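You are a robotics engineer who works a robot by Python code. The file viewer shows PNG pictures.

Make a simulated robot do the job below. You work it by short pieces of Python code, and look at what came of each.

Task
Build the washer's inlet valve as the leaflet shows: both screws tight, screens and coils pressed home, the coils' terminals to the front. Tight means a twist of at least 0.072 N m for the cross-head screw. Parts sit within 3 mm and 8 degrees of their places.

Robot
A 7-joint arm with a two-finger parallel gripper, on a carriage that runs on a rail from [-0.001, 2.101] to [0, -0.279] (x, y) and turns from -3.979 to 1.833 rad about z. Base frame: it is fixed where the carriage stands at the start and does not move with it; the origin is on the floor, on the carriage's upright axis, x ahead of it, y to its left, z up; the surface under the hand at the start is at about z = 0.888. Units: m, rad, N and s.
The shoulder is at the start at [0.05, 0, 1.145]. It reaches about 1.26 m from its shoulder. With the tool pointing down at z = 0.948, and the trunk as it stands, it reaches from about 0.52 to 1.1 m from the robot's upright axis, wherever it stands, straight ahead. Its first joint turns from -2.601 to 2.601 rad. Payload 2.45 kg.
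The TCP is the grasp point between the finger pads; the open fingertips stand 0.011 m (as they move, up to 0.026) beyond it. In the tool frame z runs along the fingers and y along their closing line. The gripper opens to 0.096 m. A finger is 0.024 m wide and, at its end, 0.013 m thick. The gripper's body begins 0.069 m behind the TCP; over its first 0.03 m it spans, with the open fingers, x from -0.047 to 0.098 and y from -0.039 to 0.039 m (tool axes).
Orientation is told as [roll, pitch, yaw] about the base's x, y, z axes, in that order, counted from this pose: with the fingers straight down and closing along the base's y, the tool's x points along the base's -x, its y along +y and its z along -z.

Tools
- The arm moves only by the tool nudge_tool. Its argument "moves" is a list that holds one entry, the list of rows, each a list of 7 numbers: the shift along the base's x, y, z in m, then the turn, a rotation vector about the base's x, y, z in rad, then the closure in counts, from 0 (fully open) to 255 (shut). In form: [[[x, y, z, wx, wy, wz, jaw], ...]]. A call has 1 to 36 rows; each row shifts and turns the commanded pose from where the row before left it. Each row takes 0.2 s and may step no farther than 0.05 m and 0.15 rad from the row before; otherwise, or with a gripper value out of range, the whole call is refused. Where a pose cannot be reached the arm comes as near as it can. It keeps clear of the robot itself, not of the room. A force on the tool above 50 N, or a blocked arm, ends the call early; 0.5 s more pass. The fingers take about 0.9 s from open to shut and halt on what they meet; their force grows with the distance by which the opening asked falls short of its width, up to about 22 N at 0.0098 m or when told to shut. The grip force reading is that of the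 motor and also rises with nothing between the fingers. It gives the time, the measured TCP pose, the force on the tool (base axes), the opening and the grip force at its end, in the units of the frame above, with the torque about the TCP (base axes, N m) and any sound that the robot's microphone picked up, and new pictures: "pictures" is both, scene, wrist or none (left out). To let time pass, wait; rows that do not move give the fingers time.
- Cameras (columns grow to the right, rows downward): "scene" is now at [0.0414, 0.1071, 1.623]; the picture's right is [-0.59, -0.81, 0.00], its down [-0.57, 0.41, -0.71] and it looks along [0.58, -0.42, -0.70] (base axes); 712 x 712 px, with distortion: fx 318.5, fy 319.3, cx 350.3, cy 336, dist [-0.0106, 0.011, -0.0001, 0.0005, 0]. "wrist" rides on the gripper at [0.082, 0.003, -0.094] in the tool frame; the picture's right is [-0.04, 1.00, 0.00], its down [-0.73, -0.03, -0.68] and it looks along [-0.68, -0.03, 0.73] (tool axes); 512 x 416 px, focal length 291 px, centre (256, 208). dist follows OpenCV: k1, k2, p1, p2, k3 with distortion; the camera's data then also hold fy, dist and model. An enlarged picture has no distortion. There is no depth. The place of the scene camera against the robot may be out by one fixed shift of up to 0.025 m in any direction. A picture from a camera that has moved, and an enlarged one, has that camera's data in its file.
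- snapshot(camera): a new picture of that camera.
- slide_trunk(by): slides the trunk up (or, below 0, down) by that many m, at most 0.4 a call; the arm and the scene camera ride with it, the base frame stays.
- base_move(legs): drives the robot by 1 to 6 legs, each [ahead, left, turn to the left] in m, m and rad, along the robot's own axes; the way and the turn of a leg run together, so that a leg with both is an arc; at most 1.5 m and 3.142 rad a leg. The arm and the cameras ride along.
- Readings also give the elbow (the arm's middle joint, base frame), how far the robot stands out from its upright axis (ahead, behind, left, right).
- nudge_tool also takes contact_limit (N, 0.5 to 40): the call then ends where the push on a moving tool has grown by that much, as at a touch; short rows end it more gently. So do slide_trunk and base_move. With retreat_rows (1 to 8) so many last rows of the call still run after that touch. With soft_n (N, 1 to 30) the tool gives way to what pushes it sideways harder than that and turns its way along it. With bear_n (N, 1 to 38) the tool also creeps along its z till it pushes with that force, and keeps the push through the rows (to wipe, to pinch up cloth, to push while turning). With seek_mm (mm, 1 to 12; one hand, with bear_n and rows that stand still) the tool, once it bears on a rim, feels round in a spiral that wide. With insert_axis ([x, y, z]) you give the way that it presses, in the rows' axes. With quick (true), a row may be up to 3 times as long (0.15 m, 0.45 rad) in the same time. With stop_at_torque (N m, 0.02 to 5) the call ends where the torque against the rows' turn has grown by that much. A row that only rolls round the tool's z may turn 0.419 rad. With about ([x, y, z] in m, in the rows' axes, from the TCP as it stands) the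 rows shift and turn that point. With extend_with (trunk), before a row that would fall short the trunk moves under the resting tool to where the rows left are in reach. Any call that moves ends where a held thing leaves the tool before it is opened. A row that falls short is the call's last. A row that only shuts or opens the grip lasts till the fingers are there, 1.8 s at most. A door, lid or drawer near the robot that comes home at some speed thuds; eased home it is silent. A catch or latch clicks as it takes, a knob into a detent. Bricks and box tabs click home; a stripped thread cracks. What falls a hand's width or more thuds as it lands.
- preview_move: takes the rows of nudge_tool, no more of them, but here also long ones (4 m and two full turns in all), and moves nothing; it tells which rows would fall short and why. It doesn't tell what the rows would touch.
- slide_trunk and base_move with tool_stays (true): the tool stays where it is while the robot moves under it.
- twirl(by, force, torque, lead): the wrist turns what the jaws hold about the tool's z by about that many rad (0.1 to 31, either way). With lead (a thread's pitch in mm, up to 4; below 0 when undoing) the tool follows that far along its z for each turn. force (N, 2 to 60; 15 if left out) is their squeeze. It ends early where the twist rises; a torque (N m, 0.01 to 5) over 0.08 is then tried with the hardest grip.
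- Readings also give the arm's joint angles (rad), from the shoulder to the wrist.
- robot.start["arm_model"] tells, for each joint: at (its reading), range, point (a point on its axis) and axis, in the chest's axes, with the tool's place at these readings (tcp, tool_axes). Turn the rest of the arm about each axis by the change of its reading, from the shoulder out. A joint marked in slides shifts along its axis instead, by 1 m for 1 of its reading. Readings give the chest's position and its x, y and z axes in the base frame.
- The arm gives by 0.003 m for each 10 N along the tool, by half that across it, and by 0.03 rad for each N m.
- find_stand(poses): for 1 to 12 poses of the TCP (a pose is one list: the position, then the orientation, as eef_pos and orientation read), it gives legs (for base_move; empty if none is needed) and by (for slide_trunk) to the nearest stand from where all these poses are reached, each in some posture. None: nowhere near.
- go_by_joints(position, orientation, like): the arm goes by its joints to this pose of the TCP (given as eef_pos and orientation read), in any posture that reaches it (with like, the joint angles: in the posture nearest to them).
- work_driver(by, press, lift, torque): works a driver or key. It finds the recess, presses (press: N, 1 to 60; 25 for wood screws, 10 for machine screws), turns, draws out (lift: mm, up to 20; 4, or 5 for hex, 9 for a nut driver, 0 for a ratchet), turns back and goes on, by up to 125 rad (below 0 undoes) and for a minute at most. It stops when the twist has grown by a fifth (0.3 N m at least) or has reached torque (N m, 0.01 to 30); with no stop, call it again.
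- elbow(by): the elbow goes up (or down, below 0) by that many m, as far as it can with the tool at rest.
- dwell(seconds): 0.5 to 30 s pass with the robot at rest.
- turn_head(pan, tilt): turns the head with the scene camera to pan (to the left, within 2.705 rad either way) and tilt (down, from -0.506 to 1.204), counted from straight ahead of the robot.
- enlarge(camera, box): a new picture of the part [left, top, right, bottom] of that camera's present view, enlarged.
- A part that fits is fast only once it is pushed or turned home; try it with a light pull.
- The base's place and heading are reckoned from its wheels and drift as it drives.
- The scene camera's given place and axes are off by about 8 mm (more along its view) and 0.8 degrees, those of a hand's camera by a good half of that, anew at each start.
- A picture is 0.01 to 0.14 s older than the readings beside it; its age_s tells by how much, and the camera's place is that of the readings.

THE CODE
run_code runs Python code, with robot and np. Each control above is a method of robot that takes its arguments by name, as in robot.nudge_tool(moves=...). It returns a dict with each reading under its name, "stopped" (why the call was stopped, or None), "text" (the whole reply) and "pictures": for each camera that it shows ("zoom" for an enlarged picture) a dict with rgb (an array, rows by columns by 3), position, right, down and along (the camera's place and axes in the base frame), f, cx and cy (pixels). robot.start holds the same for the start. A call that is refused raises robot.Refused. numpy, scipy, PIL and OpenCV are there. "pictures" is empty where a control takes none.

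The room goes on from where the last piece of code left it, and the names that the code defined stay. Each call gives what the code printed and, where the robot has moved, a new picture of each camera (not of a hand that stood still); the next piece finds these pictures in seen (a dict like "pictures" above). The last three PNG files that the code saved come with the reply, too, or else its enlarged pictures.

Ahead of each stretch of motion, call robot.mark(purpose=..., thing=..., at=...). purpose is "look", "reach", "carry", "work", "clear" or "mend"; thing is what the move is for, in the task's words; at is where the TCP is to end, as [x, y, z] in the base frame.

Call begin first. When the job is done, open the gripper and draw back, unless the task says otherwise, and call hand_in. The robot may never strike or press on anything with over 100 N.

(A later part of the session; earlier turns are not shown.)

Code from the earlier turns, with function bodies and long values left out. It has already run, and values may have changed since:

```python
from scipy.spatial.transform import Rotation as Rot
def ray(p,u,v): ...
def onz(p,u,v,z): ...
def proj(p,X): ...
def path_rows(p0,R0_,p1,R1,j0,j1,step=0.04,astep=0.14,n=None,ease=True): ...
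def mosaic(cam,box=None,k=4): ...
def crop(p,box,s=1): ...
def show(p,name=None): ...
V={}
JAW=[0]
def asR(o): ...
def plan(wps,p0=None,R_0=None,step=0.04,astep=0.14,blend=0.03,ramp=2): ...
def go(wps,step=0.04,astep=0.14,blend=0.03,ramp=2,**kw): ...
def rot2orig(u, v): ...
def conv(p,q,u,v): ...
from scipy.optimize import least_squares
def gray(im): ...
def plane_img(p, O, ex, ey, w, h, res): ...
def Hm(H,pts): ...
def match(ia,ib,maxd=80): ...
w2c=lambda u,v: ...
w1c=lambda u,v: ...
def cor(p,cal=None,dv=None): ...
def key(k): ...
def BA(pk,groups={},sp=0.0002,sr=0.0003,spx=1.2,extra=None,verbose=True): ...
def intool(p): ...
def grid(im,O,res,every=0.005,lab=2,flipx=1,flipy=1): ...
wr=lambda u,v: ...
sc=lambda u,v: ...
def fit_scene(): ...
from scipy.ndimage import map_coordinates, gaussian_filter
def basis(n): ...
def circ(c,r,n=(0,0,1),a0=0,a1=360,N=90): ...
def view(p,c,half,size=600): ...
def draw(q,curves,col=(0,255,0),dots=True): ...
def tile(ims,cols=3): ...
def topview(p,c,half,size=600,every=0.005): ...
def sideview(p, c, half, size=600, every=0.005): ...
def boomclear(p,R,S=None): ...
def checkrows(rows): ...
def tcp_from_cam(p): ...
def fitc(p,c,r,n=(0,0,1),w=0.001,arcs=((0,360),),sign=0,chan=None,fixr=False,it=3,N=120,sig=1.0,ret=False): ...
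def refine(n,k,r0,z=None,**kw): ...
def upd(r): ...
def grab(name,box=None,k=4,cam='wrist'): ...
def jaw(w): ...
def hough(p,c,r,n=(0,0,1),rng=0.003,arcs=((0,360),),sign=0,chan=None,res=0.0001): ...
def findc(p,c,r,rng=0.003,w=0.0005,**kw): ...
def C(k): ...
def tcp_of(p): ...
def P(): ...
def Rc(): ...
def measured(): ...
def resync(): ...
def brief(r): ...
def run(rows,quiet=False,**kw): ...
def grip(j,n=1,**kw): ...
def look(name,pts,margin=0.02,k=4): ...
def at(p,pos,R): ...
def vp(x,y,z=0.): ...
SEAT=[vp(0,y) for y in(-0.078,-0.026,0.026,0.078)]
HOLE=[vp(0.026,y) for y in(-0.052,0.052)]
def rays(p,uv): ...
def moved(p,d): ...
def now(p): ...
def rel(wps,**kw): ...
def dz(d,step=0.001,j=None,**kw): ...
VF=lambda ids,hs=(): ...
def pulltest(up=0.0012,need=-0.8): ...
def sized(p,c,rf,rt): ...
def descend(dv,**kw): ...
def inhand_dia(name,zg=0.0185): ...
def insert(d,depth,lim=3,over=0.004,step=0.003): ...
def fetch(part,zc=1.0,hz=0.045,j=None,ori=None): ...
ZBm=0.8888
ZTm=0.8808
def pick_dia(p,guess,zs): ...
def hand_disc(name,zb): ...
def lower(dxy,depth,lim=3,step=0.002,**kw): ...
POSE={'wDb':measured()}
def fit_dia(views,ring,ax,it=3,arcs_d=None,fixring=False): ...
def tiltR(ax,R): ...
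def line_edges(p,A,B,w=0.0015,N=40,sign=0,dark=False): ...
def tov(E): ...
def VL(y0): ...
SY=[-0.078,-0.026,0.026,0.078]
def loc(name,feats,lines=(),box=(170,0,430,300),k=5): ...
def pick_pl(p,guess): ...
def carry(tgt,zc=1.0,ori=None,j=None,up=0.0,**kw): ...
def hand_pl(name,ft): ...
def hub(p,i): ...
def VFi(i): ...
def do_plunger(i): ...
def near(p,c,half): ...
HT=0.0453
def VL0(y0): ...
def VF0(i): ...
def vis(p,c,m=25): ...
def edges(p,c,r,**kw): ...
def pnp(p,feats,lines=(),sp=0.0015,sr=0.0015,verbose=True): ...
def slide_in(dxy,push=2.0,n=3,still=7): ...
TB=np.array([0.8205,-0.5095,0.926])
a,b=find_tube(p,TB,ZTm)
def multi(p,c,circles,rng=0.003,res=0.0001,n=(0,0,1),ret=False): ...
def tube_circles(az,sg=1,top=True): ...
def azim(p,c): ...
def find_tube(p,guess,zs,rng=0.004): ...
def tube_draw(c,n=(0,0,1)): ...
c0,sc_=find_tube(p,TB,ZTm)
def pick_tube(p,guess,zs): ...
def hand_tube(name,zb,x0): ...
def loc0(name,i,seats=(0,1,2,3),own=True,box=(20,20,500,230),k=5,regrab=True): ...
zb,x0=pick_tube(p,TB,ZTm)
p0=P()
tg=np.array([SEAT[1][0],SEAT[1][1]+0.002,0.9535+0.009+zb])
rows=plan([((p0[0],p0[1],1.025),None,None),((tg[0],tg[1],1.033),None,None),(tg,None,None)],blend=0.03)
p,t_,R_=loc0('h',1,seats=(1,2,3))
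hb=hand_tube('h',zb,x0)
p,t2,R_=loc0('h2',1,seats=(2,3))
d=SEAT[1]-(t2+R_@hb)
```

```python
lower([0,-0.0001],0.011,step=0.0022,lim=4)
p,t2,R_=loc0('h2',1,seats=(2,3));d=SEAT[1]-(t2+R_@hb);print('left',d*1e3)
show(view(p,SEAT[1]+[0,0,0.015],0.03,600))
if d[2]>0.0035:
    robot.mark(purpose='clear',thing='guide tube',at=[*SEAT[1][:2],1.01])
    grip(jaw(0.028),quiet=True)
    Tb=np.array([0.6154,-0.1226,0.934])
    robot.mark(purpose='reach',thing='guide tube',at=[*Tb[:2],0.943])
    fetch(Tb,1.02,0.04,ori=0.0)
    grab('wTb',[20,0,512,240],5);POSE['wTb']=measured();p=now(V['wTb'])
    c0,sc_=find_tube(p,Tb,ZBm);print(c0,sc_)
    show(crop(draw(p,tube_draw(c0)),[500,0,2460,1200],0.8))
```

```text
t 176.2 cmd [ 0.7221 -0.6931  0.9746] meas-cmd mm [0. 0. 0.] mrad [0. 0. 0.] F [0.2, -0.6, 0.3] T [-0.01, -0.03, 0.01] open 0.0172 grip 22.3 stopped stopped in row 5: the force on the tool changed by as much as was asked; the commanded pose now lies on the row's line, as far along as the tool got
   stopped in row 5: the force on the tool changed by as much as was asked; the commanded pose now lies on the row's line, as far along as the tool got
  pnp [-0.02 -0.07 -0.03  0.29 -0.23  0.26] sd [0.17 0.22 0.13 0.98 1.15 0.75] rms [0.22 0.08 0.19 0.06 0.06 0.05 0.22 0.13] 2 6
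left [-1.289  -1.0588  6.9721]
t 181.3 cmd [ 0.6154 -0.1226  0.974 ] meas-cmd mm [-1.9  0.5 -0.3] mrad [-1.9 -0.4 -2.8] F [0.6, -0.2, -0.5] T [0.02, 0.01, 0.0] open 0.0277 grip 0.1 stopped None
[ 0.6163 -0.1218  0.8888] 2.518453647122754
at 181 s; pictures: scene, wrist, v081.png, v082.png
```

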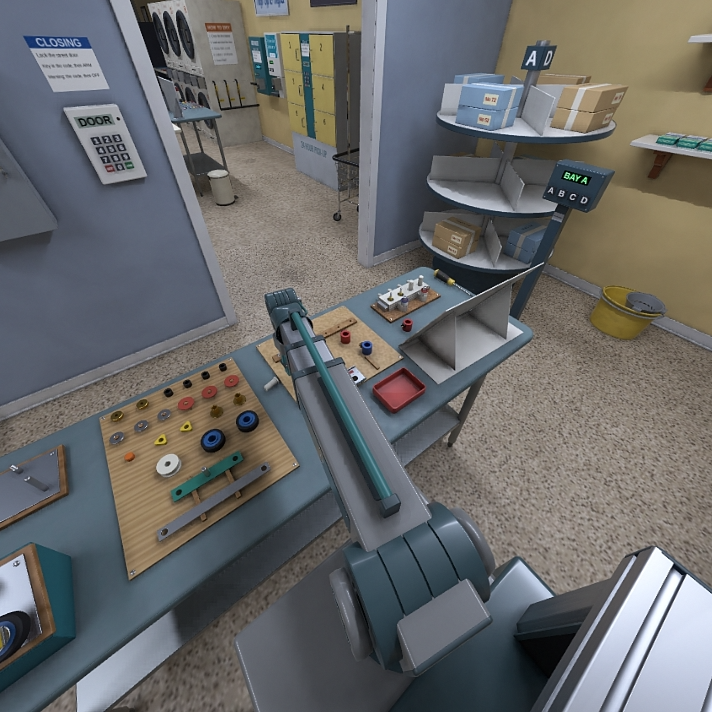

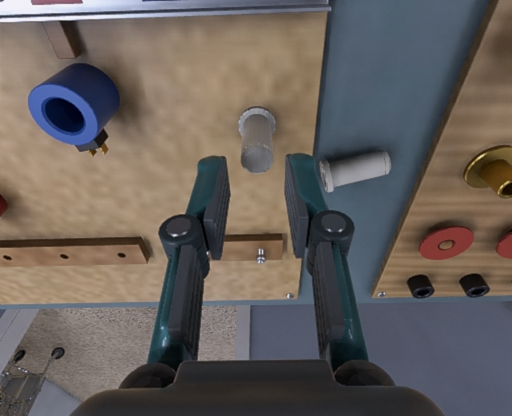

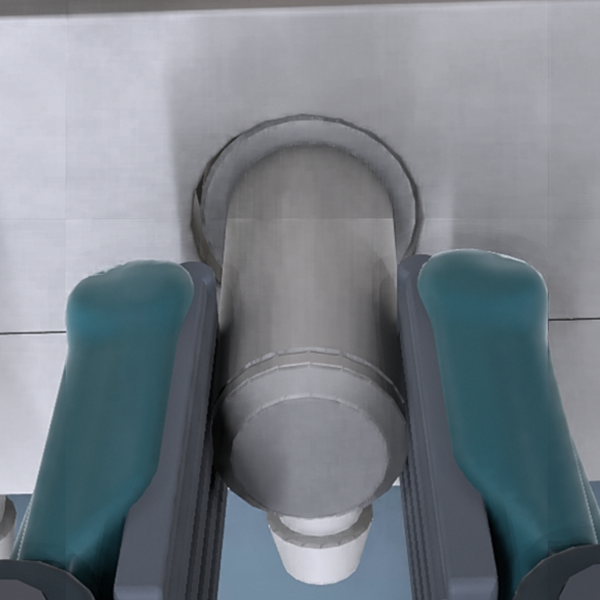

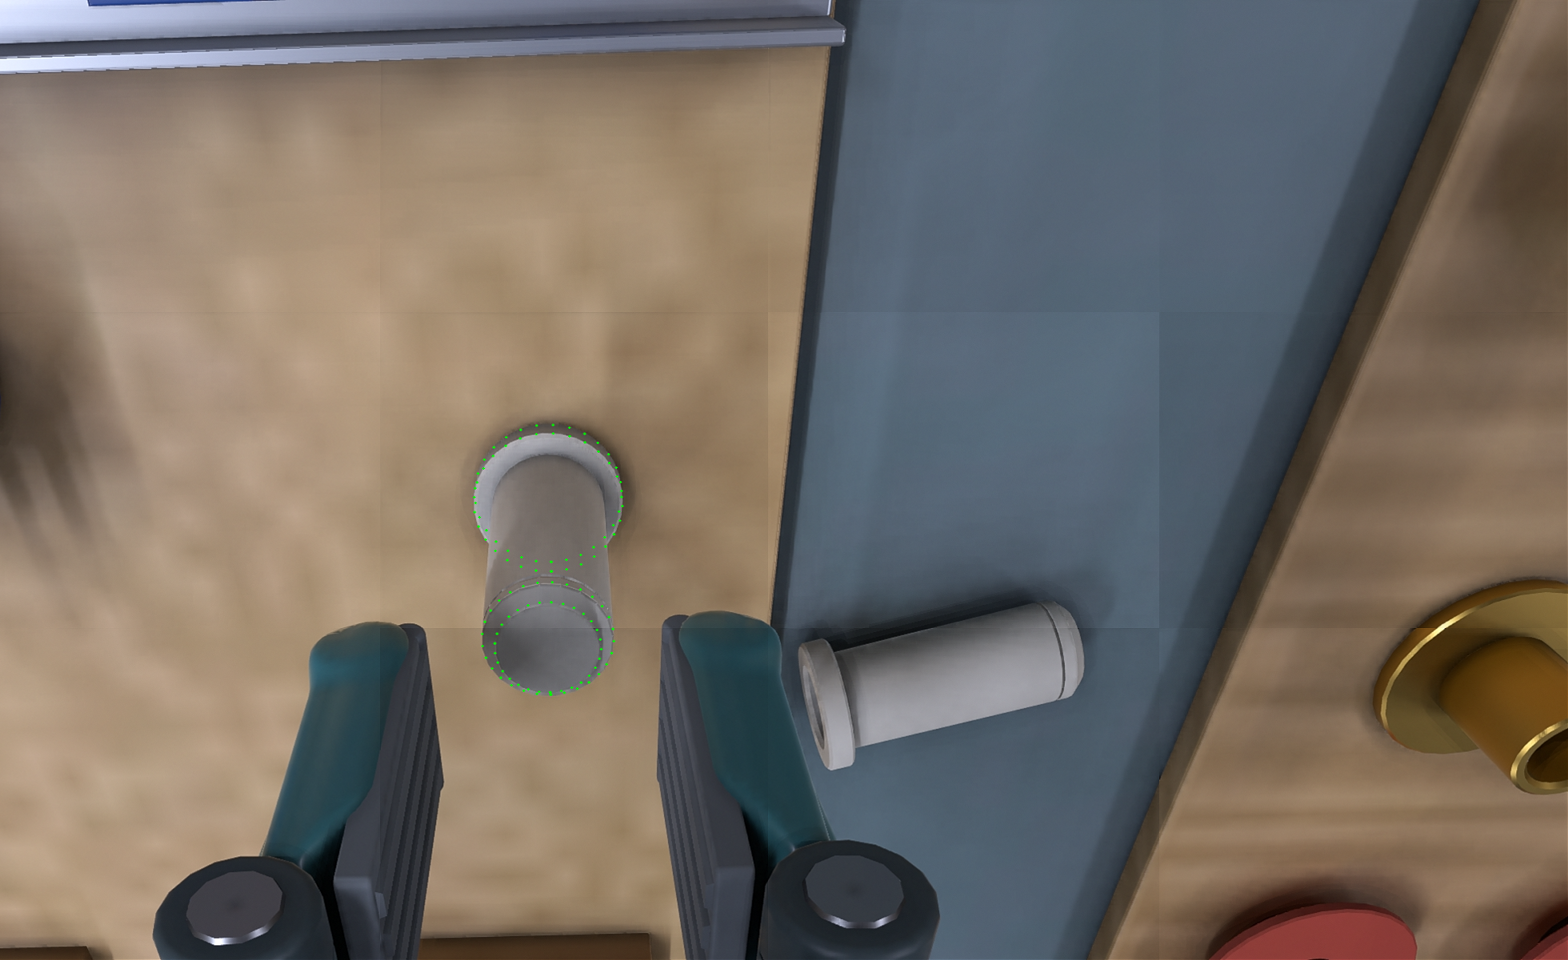

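```python
zb,x0=pick_tube(p,Tb,ZBm);print(zb)
robot.mark(purpose='carry',thing='guide tube',at=[*SEAT[2][:2],0.974])
p0=P();tg=np.array([SEAT[2][0],SEAT[2][1]+0.002,0.9535+0.009+zb])
rows=plan([((p0[0],p0[1],1.02),None,None),((tg[0],tg[1],1.035),None,None),(tg,None,None)],blend=0.035);print(checkrows(rows))
r=run(rows)
p,t_,R_=loc0('h',2,seats=(2,3));hb=hand_tube('h',zb,x0)
d=SEAT[2]-(t_+R_@hb);print(t_,d*1e3);assert np.linalg.norm(d[:2])<0.005
r=rel([([d[0],d[1],-0.007],),([d[0],d[1],d[2]+0.002],)],step=0.005,blend=0.002,ramp=0,contact_limit=4)
p,t2,R_=loc0('h2',2,seats=(2,3));d=SEAT[2]-(t2+R_@hb);print('left',d*1e3)
show(draw(view(p,SEAT[2]+[0,0,0.015],0.03,900),[circ(t2+R_@hb,0.012,N=36),circ(SEAT[2],0.01255,N=36)]))
```

```text
[ 0.6163 -0.1218  0.8888] 2.518453647122754
t 182.7 cmd [ 0.6182 -0.1228  0.9434] meas-cmd mm [-1.5 -0.2  0.7] mrad [-2.3 -2.6 -2.4] F [0.8, 0.0, 0.1] T [0.01, 0.01, 0.04] open 0.0277 grip 0.0 stopped None
at grasp [ 0.3465  1.3265 55.2821] 2.3982661512889187
t 183.5 cmd [ 0.6182 -0.1228  0.9434] meas-cmd mm [-1.4 -0.3  0.8] mrad [-2.2 -1.5 -2.4] F [-0.1, 0.1, 0.2] T [-0.03, 0.01, 0.02] open 0.0179 grip 21.8 stopped None
   mean force: [0.09, -0.24, 0.25]
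0.05533197745668317
(np.float64(0.06679771907663416), np.float64(0.9290643282969641))
t 187.7 cmd [ 0.7208 -0.6417  1.0178] meas-cmd mm [-0.3 -0.4 -0.5] mrad [-2.5 -1.2 -2.3] F [-0.1, 0.3, -1.0] T [0.0, 0.02, 0.02] open 0.0179 grip 22.1 stopped None
  pnp [ 0.03 -0.1   0.02  0.43  0.16  0.23] sd [0.23 0.35 0.25 1.49 1.34 0.92] rms [0.12 0.12 0.11 0.05 0.03 0.06 0.03] 2 5
in hand [ 0.6465  0.1    55.332 ] 1.3327695597464893
[ 0.7199 -0.6434  1.0163] [  1.5068  -0.3599 -36.5532]
t 189.8 cmd [ 0.7218 -0.6422  0.9906] meas-cmd mm [0. 0. 0.] mrad [0. 0. 0.] F [-0.9, 0.5, 0.1] T [0.01, -0.02, 0.01] open 0.0179 grip 22.2 stopped stopped in row 7: the force on the tool changed by as much as was asked; the commanded pose now lies on the row's line, as far along as the tool got
   stopped in row 7: the force on the tool changed by as much as was asked; the commanded pose now lies on the row's line, as far along as the tool got
  pnp [ 0.04 -0.09  0.02  0.41  0.22  0.25] sd [0.19 0.31 0.23 1.42 1.34 1.01] rms [0.14 0.12 0.13 0.06 0.03 0.07 0.03] 2 5
left [ 0.2946  0.5233 -9.2848]
at 190 s; pictures: scene, wrist, v083.png
```

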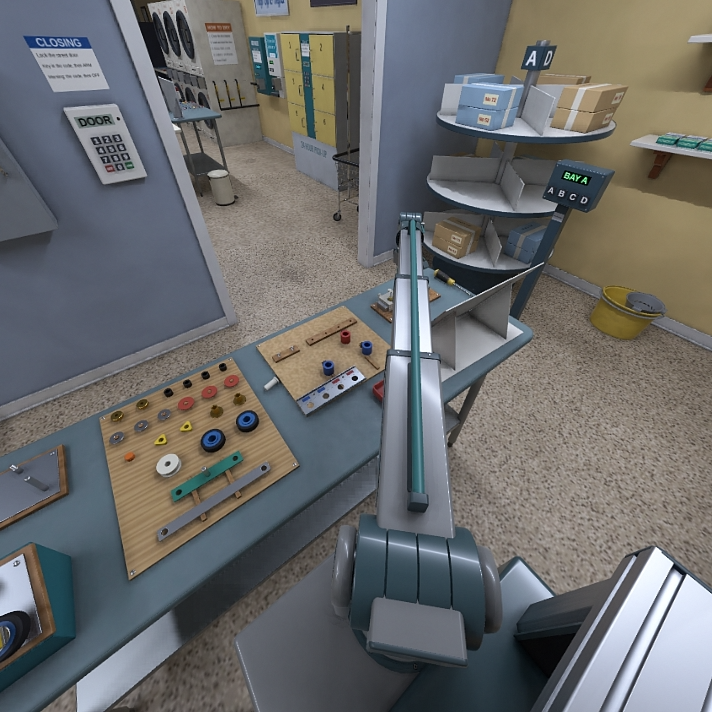

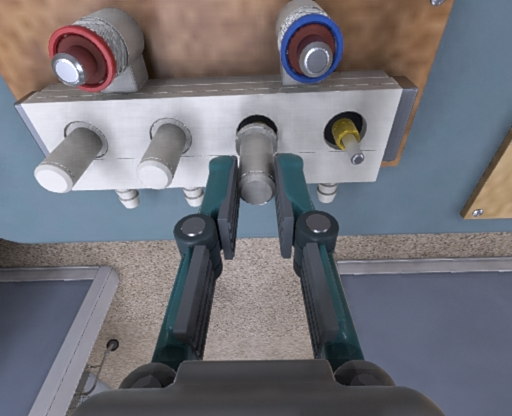

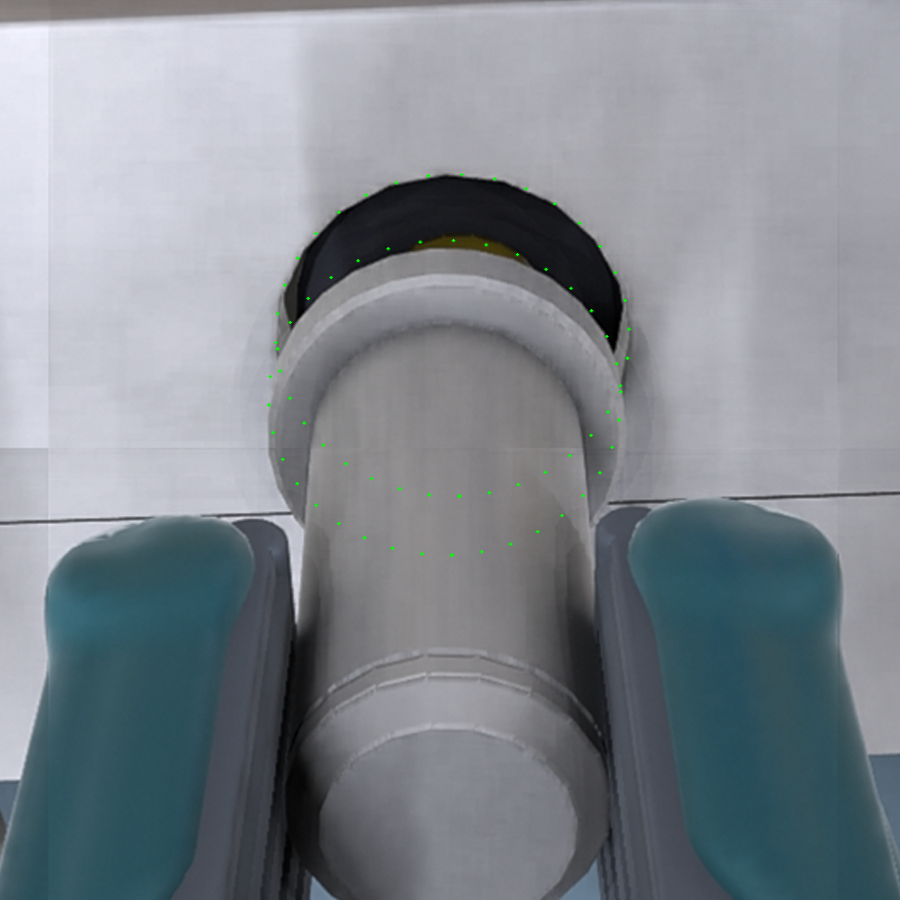

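```python
pt=intool(V['h2'])
for z in (zb,zb-0.0005,zb-0.001): print(z,multi(pt,[0,0.0003,z],tube_circles(0,-1),0.002))
hb=multi(pt,[0,0.0003,zb-0.0005],tube_circles(0,-1),0.002)[0]
c=SEAT[2]+[0,0,-0.005];a=findc(p,c,0.0065,rng=0.0012,arcs=near(p,c,28),fixr=True,chan=(1,1,-1.5),sign=-1);print('hub',(a[0]-SEAT[2])*1e3,a[2])
print('tube',(t2+R_@hb-SEAT[2])*1e3)
show(tile([topview(p,c,0.016,700),topview(p,t2+R_@hb,0.016,700)],2))
```

```text
0.05533197745668317 (array([0.0002, 0.0002, 0.0553]), 1.9196497463955282)
0.05483197745668317 (array([0.0005, 0.0002, 0.0548]), 2.0170775748644583)
0.05433197745668317 (array([0.0007, 0.0002, 0.0543]), 2.2103630797599116)
hub [ 0.7952  0.5132 -5.    ] 1.0
tube [-0.1483 -0.4226  9.7847]
at 190 s; pictures: v084.png
```

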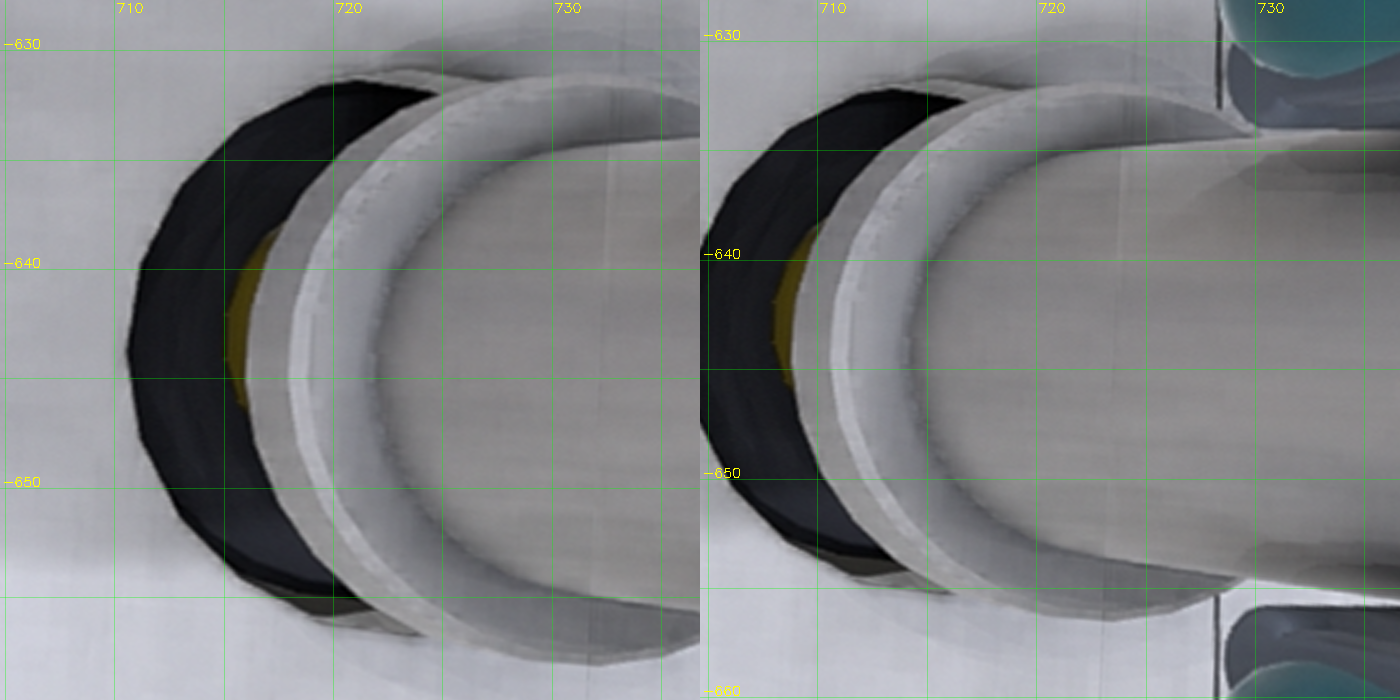

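```python
slide_in([0.0007,0.0007],2.5,3,8)
p,t2,R_=loc0('h2',2,seats=(2,3));hb=multi(intool(V['h2']),[0,0.0003,zb-0.0008],tube_circles(0,-1),0.002)[0];d=SEAT[2]-(t2+R_@hb);print('left',d*1e3)
show(draw(view(p,SEAT[2]+[0,0,0.015],0.03,900),[circ(t2+R_@hb,0.012,N=36),circ(SEAT[2],0.01255,N=36)]))
```

```text
t 192.6 cmd [ 0.7232 -0.6427  0.9787] meas-cmd mm [0. 0. 0.] mrad [0. 0. 0.] F [-0.6, -0.5, -0.1] T [0.03, 0.02, 0.01] open 0.0179 grip 22.3 stopped None
   mean force: [0.08, 0.2, -0.23]
  pnp [ 0.04 -0.1   0.03  0.48  0.29  0.31] sd [0.18 0.3  0.23 1.43 1.37 1.06] rms [0.12 0.13 0.13 0.06 0.03 0.07 0.04] 2 5
left [-0.7543  0.2801  0.4885]
at 193 s; pictures: scene, wrist, v085.png
```

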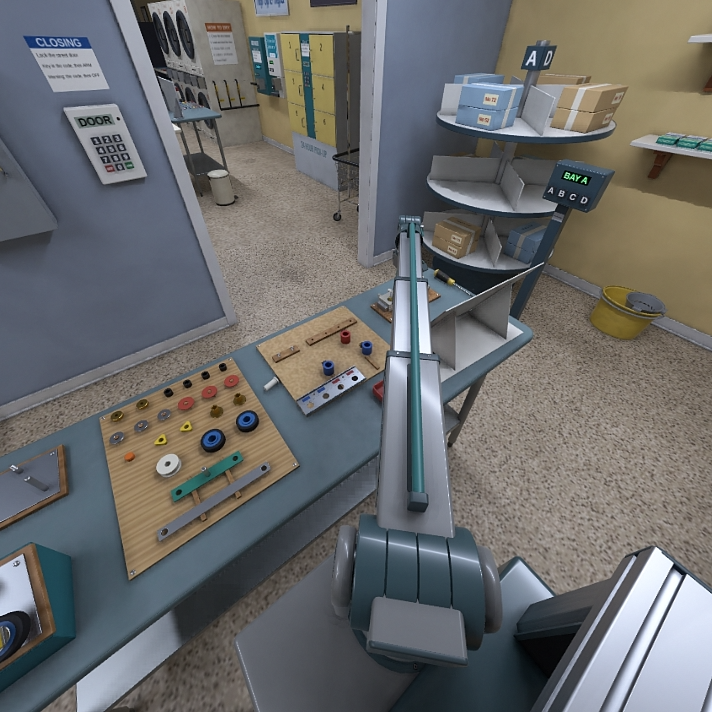

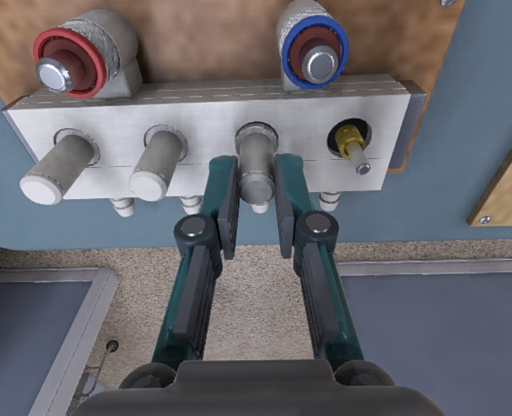

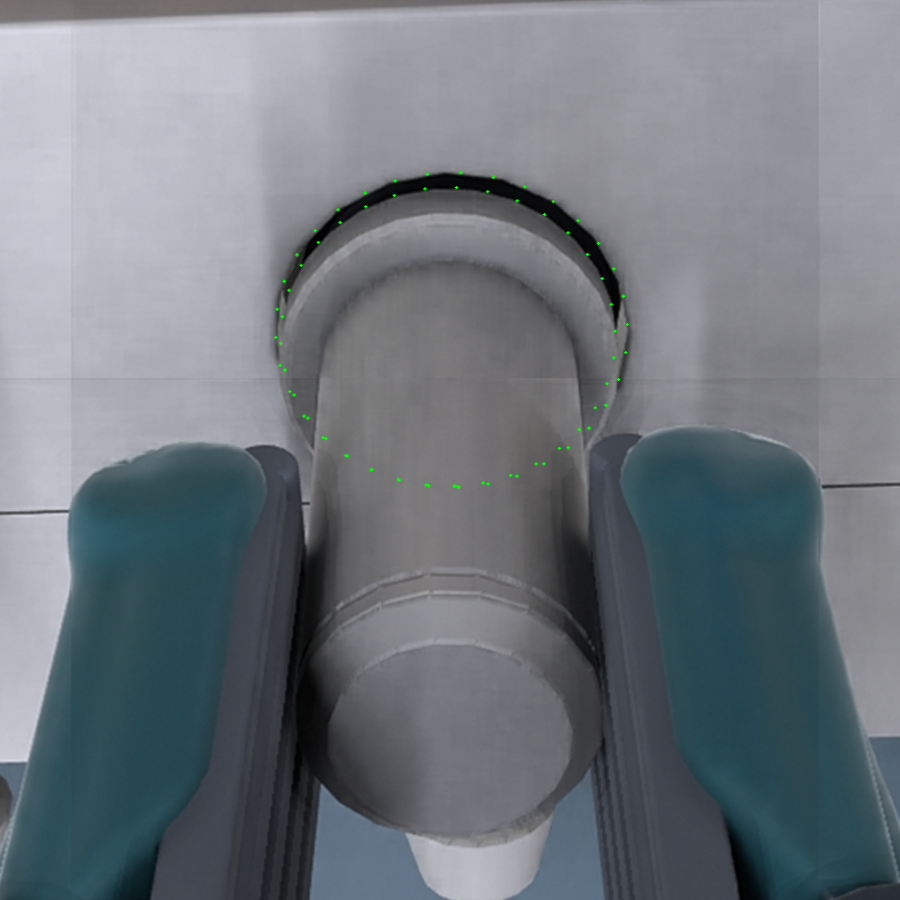

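```python
lower([-0.0005,0.0002],0.008,step=0.002,lim=4)
p,t2,R_=loc0('h2',2,seats=(3,));d=SEAT[2]-(t2+R_@hb);print('left',d*1e3)
show(view(p,SEAT[2]+[0,0,0.015],0.03,600))
# the lying tube, from the two stored views
pA=at(V['wTb'],*POSE['wTb']);pB=at(V['wLT'],*POSE['wLT'])
fa=(500+826/0.8,705/0.8);ta=(500+1070/0.8,650/0.8)
F0=onz(pA,*fa,ZTm+0.012);T0=onz(pA,*ta,ZTm+0.009);print(F0,T0,np.linalg.norm(T0-F0))
ax=(T0-F0)/np.linalg.norm(T0-F0);F0=F0-ax*0.002
print(onz(pB,91,236,ZTm+0.0088),onz(pB,545,505,ZTm+0.0118))
show(tile([draw(view(q,F0+ax*0.022,0.035,700),tube_draw(F0,ax)) for q in(pA,pB)],2))
```

```text
t 194.2 cmd [ 0.7221 -0.6422  0.9753] meas-cmd mm [0. 0. 0.] mrad [0. 0. 0.] F [-0.2, -0.8, 0.6] T [0.02, 0.02, 0.01] open 0.0179 grip 21.7 stopped stopped in row 4: the force on the tool changed by as much as was asked; the commanded pose now lies on the row's line, as far along as the tool got
   stopped in row 4: the force on the tool changed by as much as was asked; the commanded pose now lies on the row's line, as far along as the tool got
  pnp [-0.08 -0.03 -0.12  0.16 -0.74  0.19] sd [0.22 0.3  0.44 1.27 2.19 0.99] rms [0.18 0.07 0.07 0.05 0.08 0.05] 1 5
left [-0.1907 -0.5456  5.242 ]
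[ 0.658  -0.0724  0.8928] [ 0.6499 -0.0292  0.8898] 0.04406867240653195
[ 0.6473 -0.0309  0.8896] [ 0.6564 -0.0715  0.8926]
at 194 s; pictures: scene, wrist, v086.png, v087.png
```

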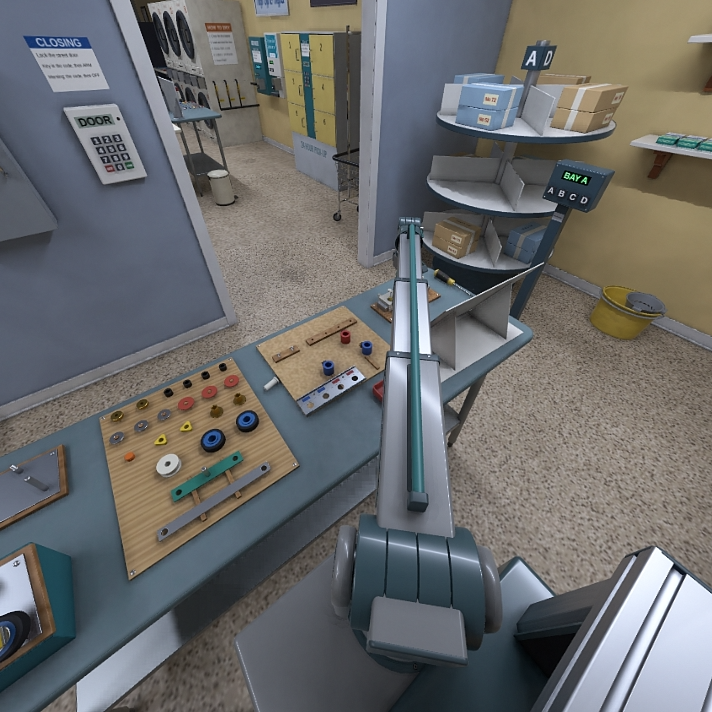

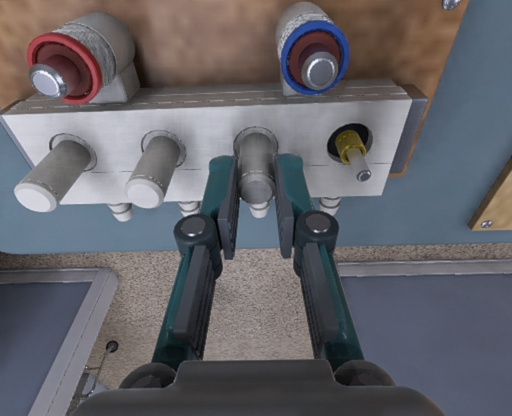

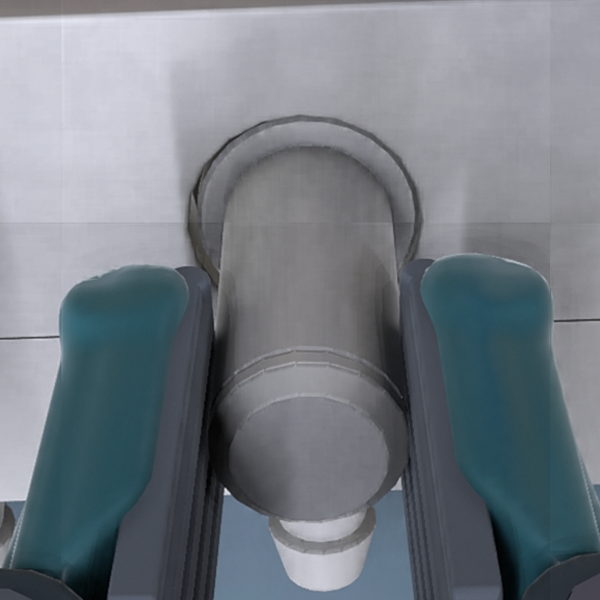

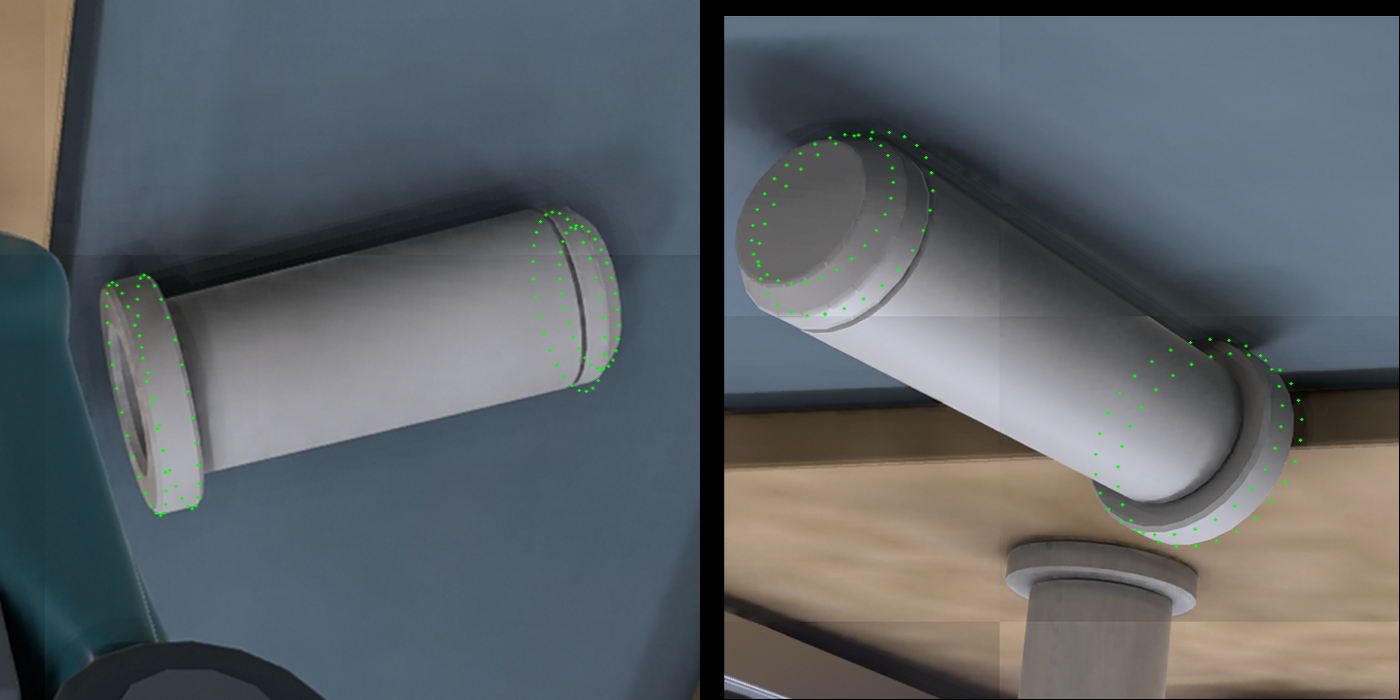

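```python
F0=np.array([0.6575,-0.0744,0.8929]);TAX=np.array([-0.195,0.978,-0.072]);TAX/=np.linalg.norm(TAX)
def lean(phi,psi,yaw):
    h=np.array([np.sin(phi)*np.cos(psi),np.sin(phi)*np.sin(psi),np.cos(phi)]);return tiltR(h,asR(yaw))
psi=np.arctan2(TAX[1],TAX[0]);PHI=np.radians(24)
R1=lean(PHI,psi,psi-np.pi);G1=F0+TAX*0.029-R1[:,2]*0.0236;print(G1,R1.T@TAX)
rel_ang=np.arccos(-(R1.T@TAX)[2]);psi2=np.radians(95)
R2=lean(rel_ang,psi2,psi2);Rm=lean(np.radians(45),psi2,0.14);print(R2@(R1.T@TAX))
hF=R1.T@(F0-G1);G2=SEAT[3]-[0,0,0.005]-R2@hF;print(hF,G2,boomclear(G2,R2))
for n,uv in(('flange',(500+1490/0.8,665/0.8)),):
    B=onz(pA,*uv,ZTm+0.012);o,d=ray(pA,500+1552/0.8,752/0.8);tt=((B-o)[:2]@d[:2])/(d[:2]@d[:2]);print('bushing',B,o+tt*d)
p0=P();hov=G1-R1[:,2]*0.03
wps=[((p0[0],p0[1],1.015),None,jaw(0.03)),(hov+[0,-0.01,0.055],R1,None),(hov,R1,None)]
def pv(wps,**kw):
    rows=[];pp,Rp=P(),Rc()
    for w in wps:
        Rq=Rp if w[1] is None else asR(w[1]);rows.append([*map(float,np.array(w[0])-pp),*map(float,Rot.from_matrix(Rq@Rp.T).as_rotvec()),JAW[0]]);pp,Rp=np.array(w[0]),Rq
    return robot.preview_move(moves=[rows])['text']
print(pv(wps+[(G1,R1),(G1+[0,0,0.1],R1),((0.69,-0.3,1.04),Rm),(G2+[0,0,0.06],R2),(G2,R2)]))
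```

```text
[ 0.65   -0.0366  0.9124] [ 0.9405  0.     -0.3399]
[-0. -0.  1.]
[-0.0273 -0.      0.0335] [ 0.719  -0.5696  0.9564] (0.15823088745947564, np.float64(0.7669388851409596))
bushing [0.6544 0.045  0.8928] [0.6566 0.0432 0.9149]
every row is in reach
at 194 s; pictures: scene, wrist
```

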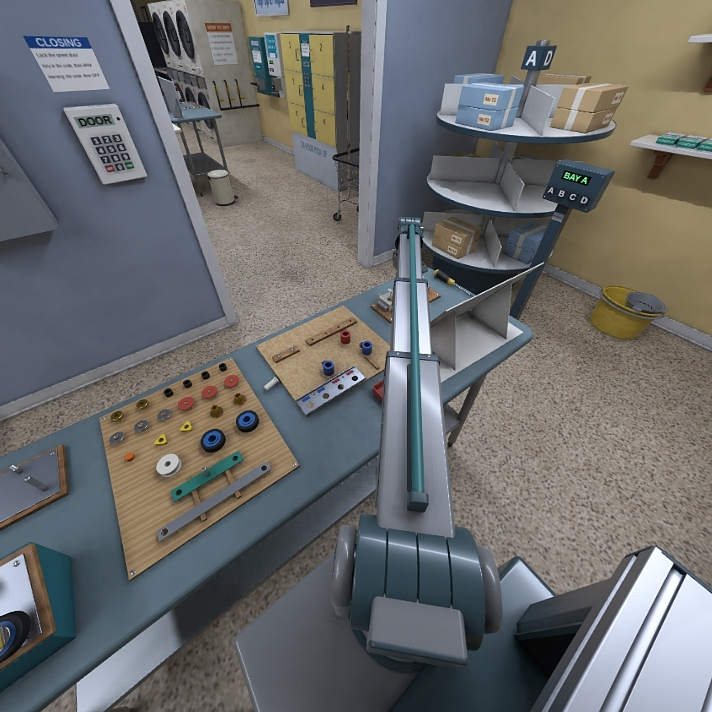

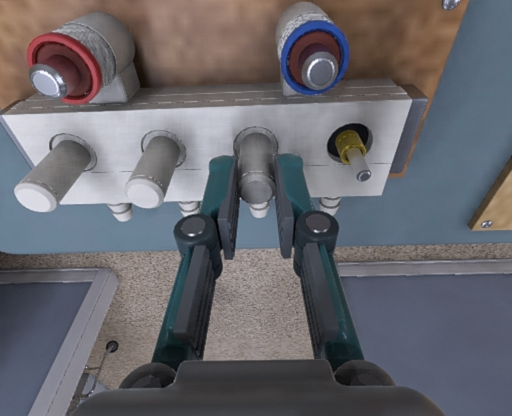

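```python
a=findc(p,SEAT[3]+[0,0,0.0093],0.0065,rng=0.0015,chan=(1,1,-1.5),sign=-1);print('hub4',(a[0]-SEAT[3])*1e3,a[1:])
robot.mark(purpose='clear',thing='guide tube',at=[*SEAT[2][:2],1.01])
grip(jaw(0.028),quiet=True)
robot.mark(purpose='reach',thing='guide tube',at=list(G1))
p0=P();rows=plan([((p0[0],p0[1],1.015),None,None),(hov+[0,0.005,0.055],R1,jaw(0.03)),(hov,R1,None)],blend=0.03);print(checkrows(rows))
r=run(rows)
grab('f',[170,30,340,220],6);p=now(V['f'])
show(draw(view(p,F0+TAX*0.022,0.035,900),tube_draw(F0,TAX)))
```

```text
hub4 [ 0.7273 -0.0652  9.3   ] (np.float64(0.006471074035683976), 0.7833333333333333)
(np.float64(0.06015500486688751), np.float64(0.9288682353837774))
t 199.4 cmd [ 0.6476 -0.0247  0.9398] meas-cmd mm [0.7 0.5 1.2] mrad [-3.6 -4.8 -3.7] F [-0.6, 0.9, -0.5] T [0.04, 0.01, -0.03] open 0.0301 grip 0.1 stopped None
at 199 s; pictures: scene, wrist, v088.png
```

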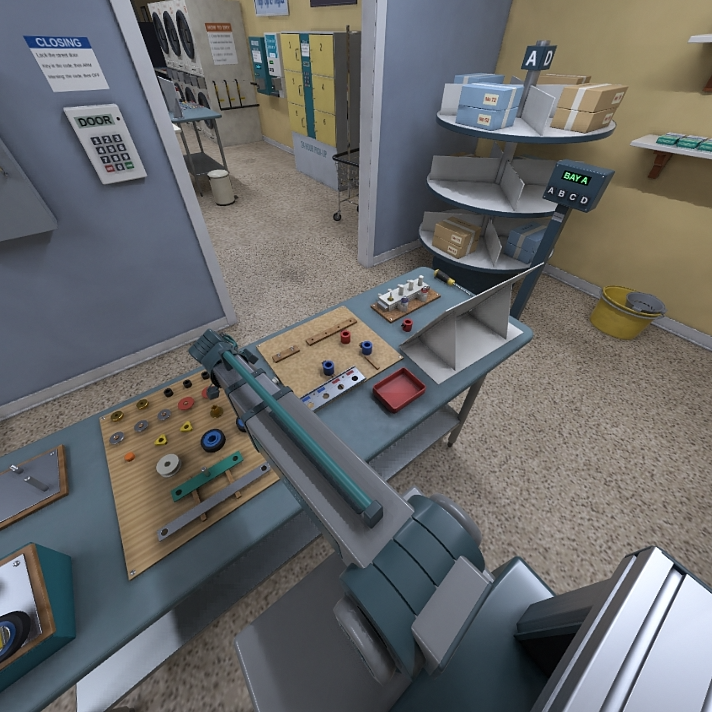

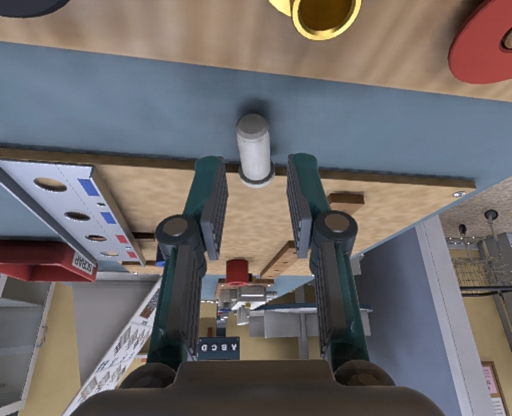

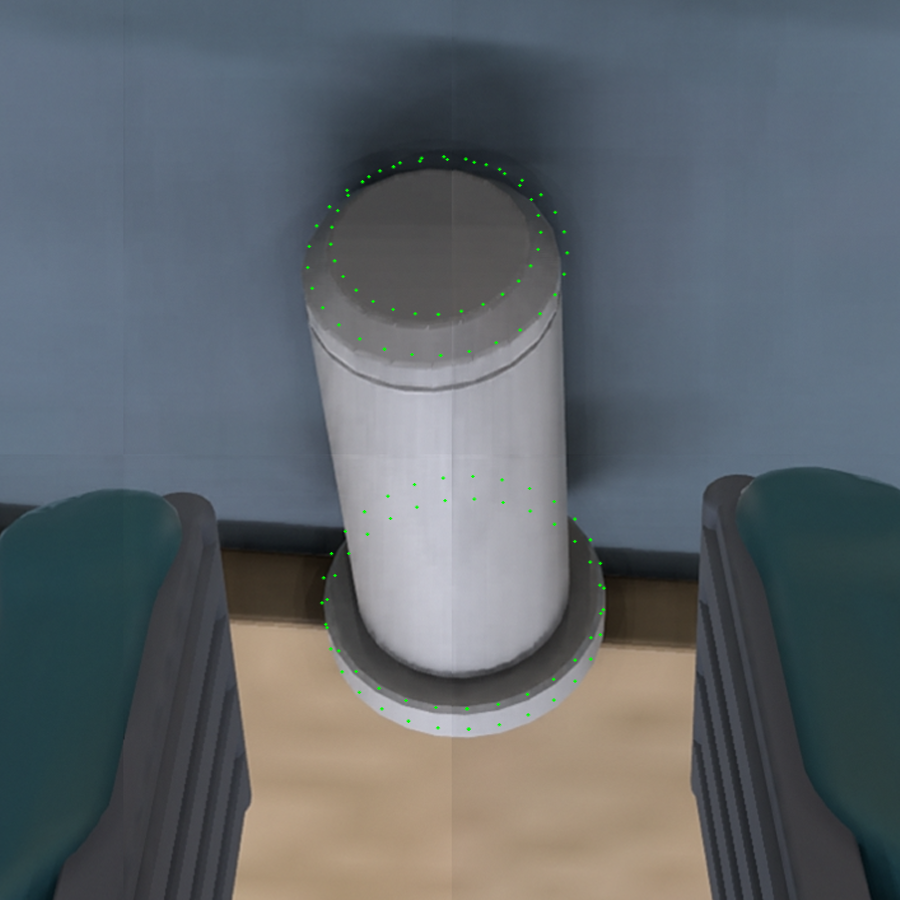

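```python
def icp(p,model,x0,prior,ws=(14,6,3,3),mask=None):
    """model(x)-> list of polylines (world); moves x so that they lie on picture edges"""
    im=np.log(p['rgb'].astype(np.float32)+10);x=np.array(x0,float)
    for w in ws:
        cs=model(x);uv=[proj(p,c) for c in cs];U=np.vstack(uv);T=np.vstack([np.gradient(u,axis=0) for u in uv]);T/=np.linalg.norm(T,axis=1)[:,None]+1e-9
        Nn=np.c_[-T[:,1],T[:,0]];s=np.arange(-w,w+.01,0.5);S_=U[:,None,:]+s[None,:,None]*Nn[:,None,:]
        pr=np.stack([map_coordinates(im[...,c],[S_[...,1],S_[...,0]],order=1,mode='nearest') for c in range(3)],-1)
        g=np.linalg.norm(gaussian_filter(pr,(0.7,2,0),order=(0,1,0),mode='nearest'),axis=2)*np.exp(-0.5*(s/(w*0.9))**2)
        j=g.argmax(1);wt=np.clip(g.max(1)/0.006,0,1)*((j>0)&(j<len(s)-1));E=U+s[j][:,None]*Nn
        if mask is not None: wt=wt*mask(U)
        def res(y):
            Uy=np.vstack([proj(p,c) for c in model(y,x)]);return np.r_[((Uy-E)*Nn).sum(1)*wt/0.7/3,prior(y)]
        so=least_squares(res,x,loss='cauchy',f_scale=w/8,x_scale=1e-3,diff_step=None,jac='3-point');x=so.x
    return x,np.median(np.abs(so.fun[:len(U)][wt>0.3]))*2.1
def tube_model(p,ax0):
    a0,b0,n0=basis(ax0)
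    def frame(x): n=n0+x[3]*a0+x[4]*b0;return x[:3],n/np.linalg.norm(n)
    def model(x,xr=None):
        F,n=frame(x);Fr,nr=frame(x if xr is None else xr)
        v=p['position']-(F+n*0.02);u=v-n*(v@n);u/=np.linalg.norm(u);w=np.cross(n,u)
        ring=lambda s,r,a,b:F+n*s+r*(np.outer(np.cos(np.radians(np.linspace(a,b,40))),u)+np.outer(np.sin(np.radians(np.linspace(a,b,40))),w))
        out=[ring(HT,0.0072,-180,175),ring(HT-0.002,0.009,-80,80),ring(0.0036,0.012,-110,110),ring(0.0004,0.012,-75,75)]
        for sg in(-1,1):
            c=0.009/np.linalg.norm(v-n*(v@n));out.append(np.linspace(F+n*0.012,F+n*0.04,20)+0.009*(u*c+sg*w*np.sqrt(1-c*c)))
        return out
    return model,frame
def fit_lying(p,F,ax,sig=0.0005):
    m,fr=tube_model(p,ax)
    def prior(x):
        F_,n=fr(x);return [(F_[2]-0.0121-ZTm)/sig,(n[2]+0.074)/0.01]
    x,e=icp(p,m,np.r_[F,0,0],prior);return (*fr(x),e,m(x))
Fn,An,e,cs=fit_lying(p,F0,TAX);print(Fn,An,e)
t_,R_=measured();print(R_.T@(Fn-t_),R_.T@An)
show(draw(view(p,Fn+An*0.022,0.035,900),cs))
```

```text
[ 0.6578 -0.0751  0.8931] [-0.2102  0.9754 -0.0672] 0.4693613659808249
[-0.0276 -0.0006  0.0649] [ 0.9371 -0.0193 -0.3486]
at 199 s; pictures: v089.png
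```

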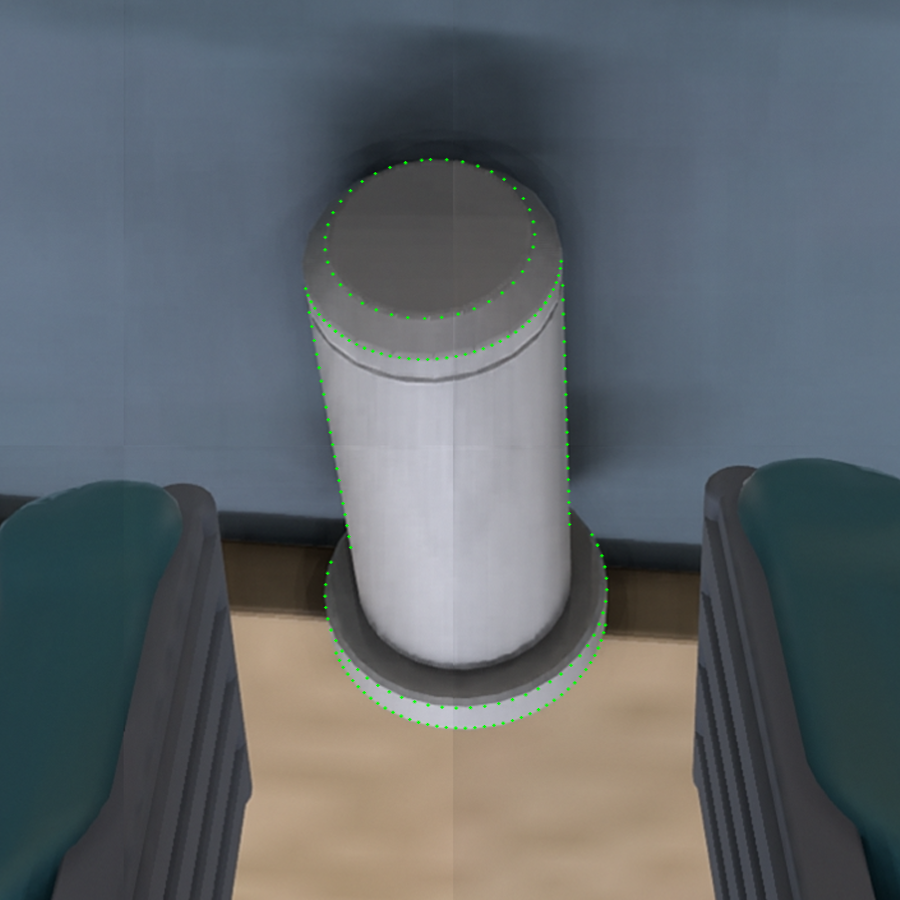

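```python
dv=R_@np.array([-0.0003,-0.0016,0.0312]);Rn=Rot.from_rotvec([0,0,0.018]).as_matrix()@Rc();p0=P()
r=go([(p0+dv-R_[:,2]*0.015,Rn,None),(p0+dv,Rn,None)],step=0.006,blend=0.003,ramp=0,contact_limit=4)
grab('g0',[190,90,330,260],6);p=now(V['g0']);F2,A2,e,cs=fit_lying(p,Fn,An);t_,R_=measured();print(R_.T@(F2-t_),R_.T@A2,e)
grip(255)
grab('g1',[190,90,330,260],6);p=now(V['g1']);F3,A3,e,cs=fit_lying(p,F2,A2);t_,R_=measured();hF,hA=R_.T@(F3-t_),R_.T@A3;print(hF,hA,e)
show(draw(view(p,F3+A3*0.022,0.035,900),cs))
```

```text
t 201.1 cmd [ 0.6486 -0.0378  0.9114] meas-cmd mm [ 0.9  0.2 -1. ] mrad [-3.1 -1.8 -5.8] F [-0.2, 0.5, 0.3] T [0.0, 0.02, -0.01] open 0.0301 grip 0.1 stopped None
[-0.0277  0.0005  0.0328] [ 0.9284 -0.0011 -0.3717] 0.46216090917786357
t 201.9 cmd [ 0.6486 -0.0378  0.9114] meas-cmd mm [ 0.5 -0.2 -0.5] mrad [-2.8 -3.5  4.4] F [-0.1, -0.2, 0.3] T [0.01, 0.02, -0.03] open 0.0181 grip 21.7 stopped None
   mean force: [-0.06, -0.02, -0.07]
[-0.0263  0.0002  0.0332] [ 0.9234  0.0033 -0.3839] 0.5541289854727675
at 202 s; pictures: scene, wrist, v090.png
```

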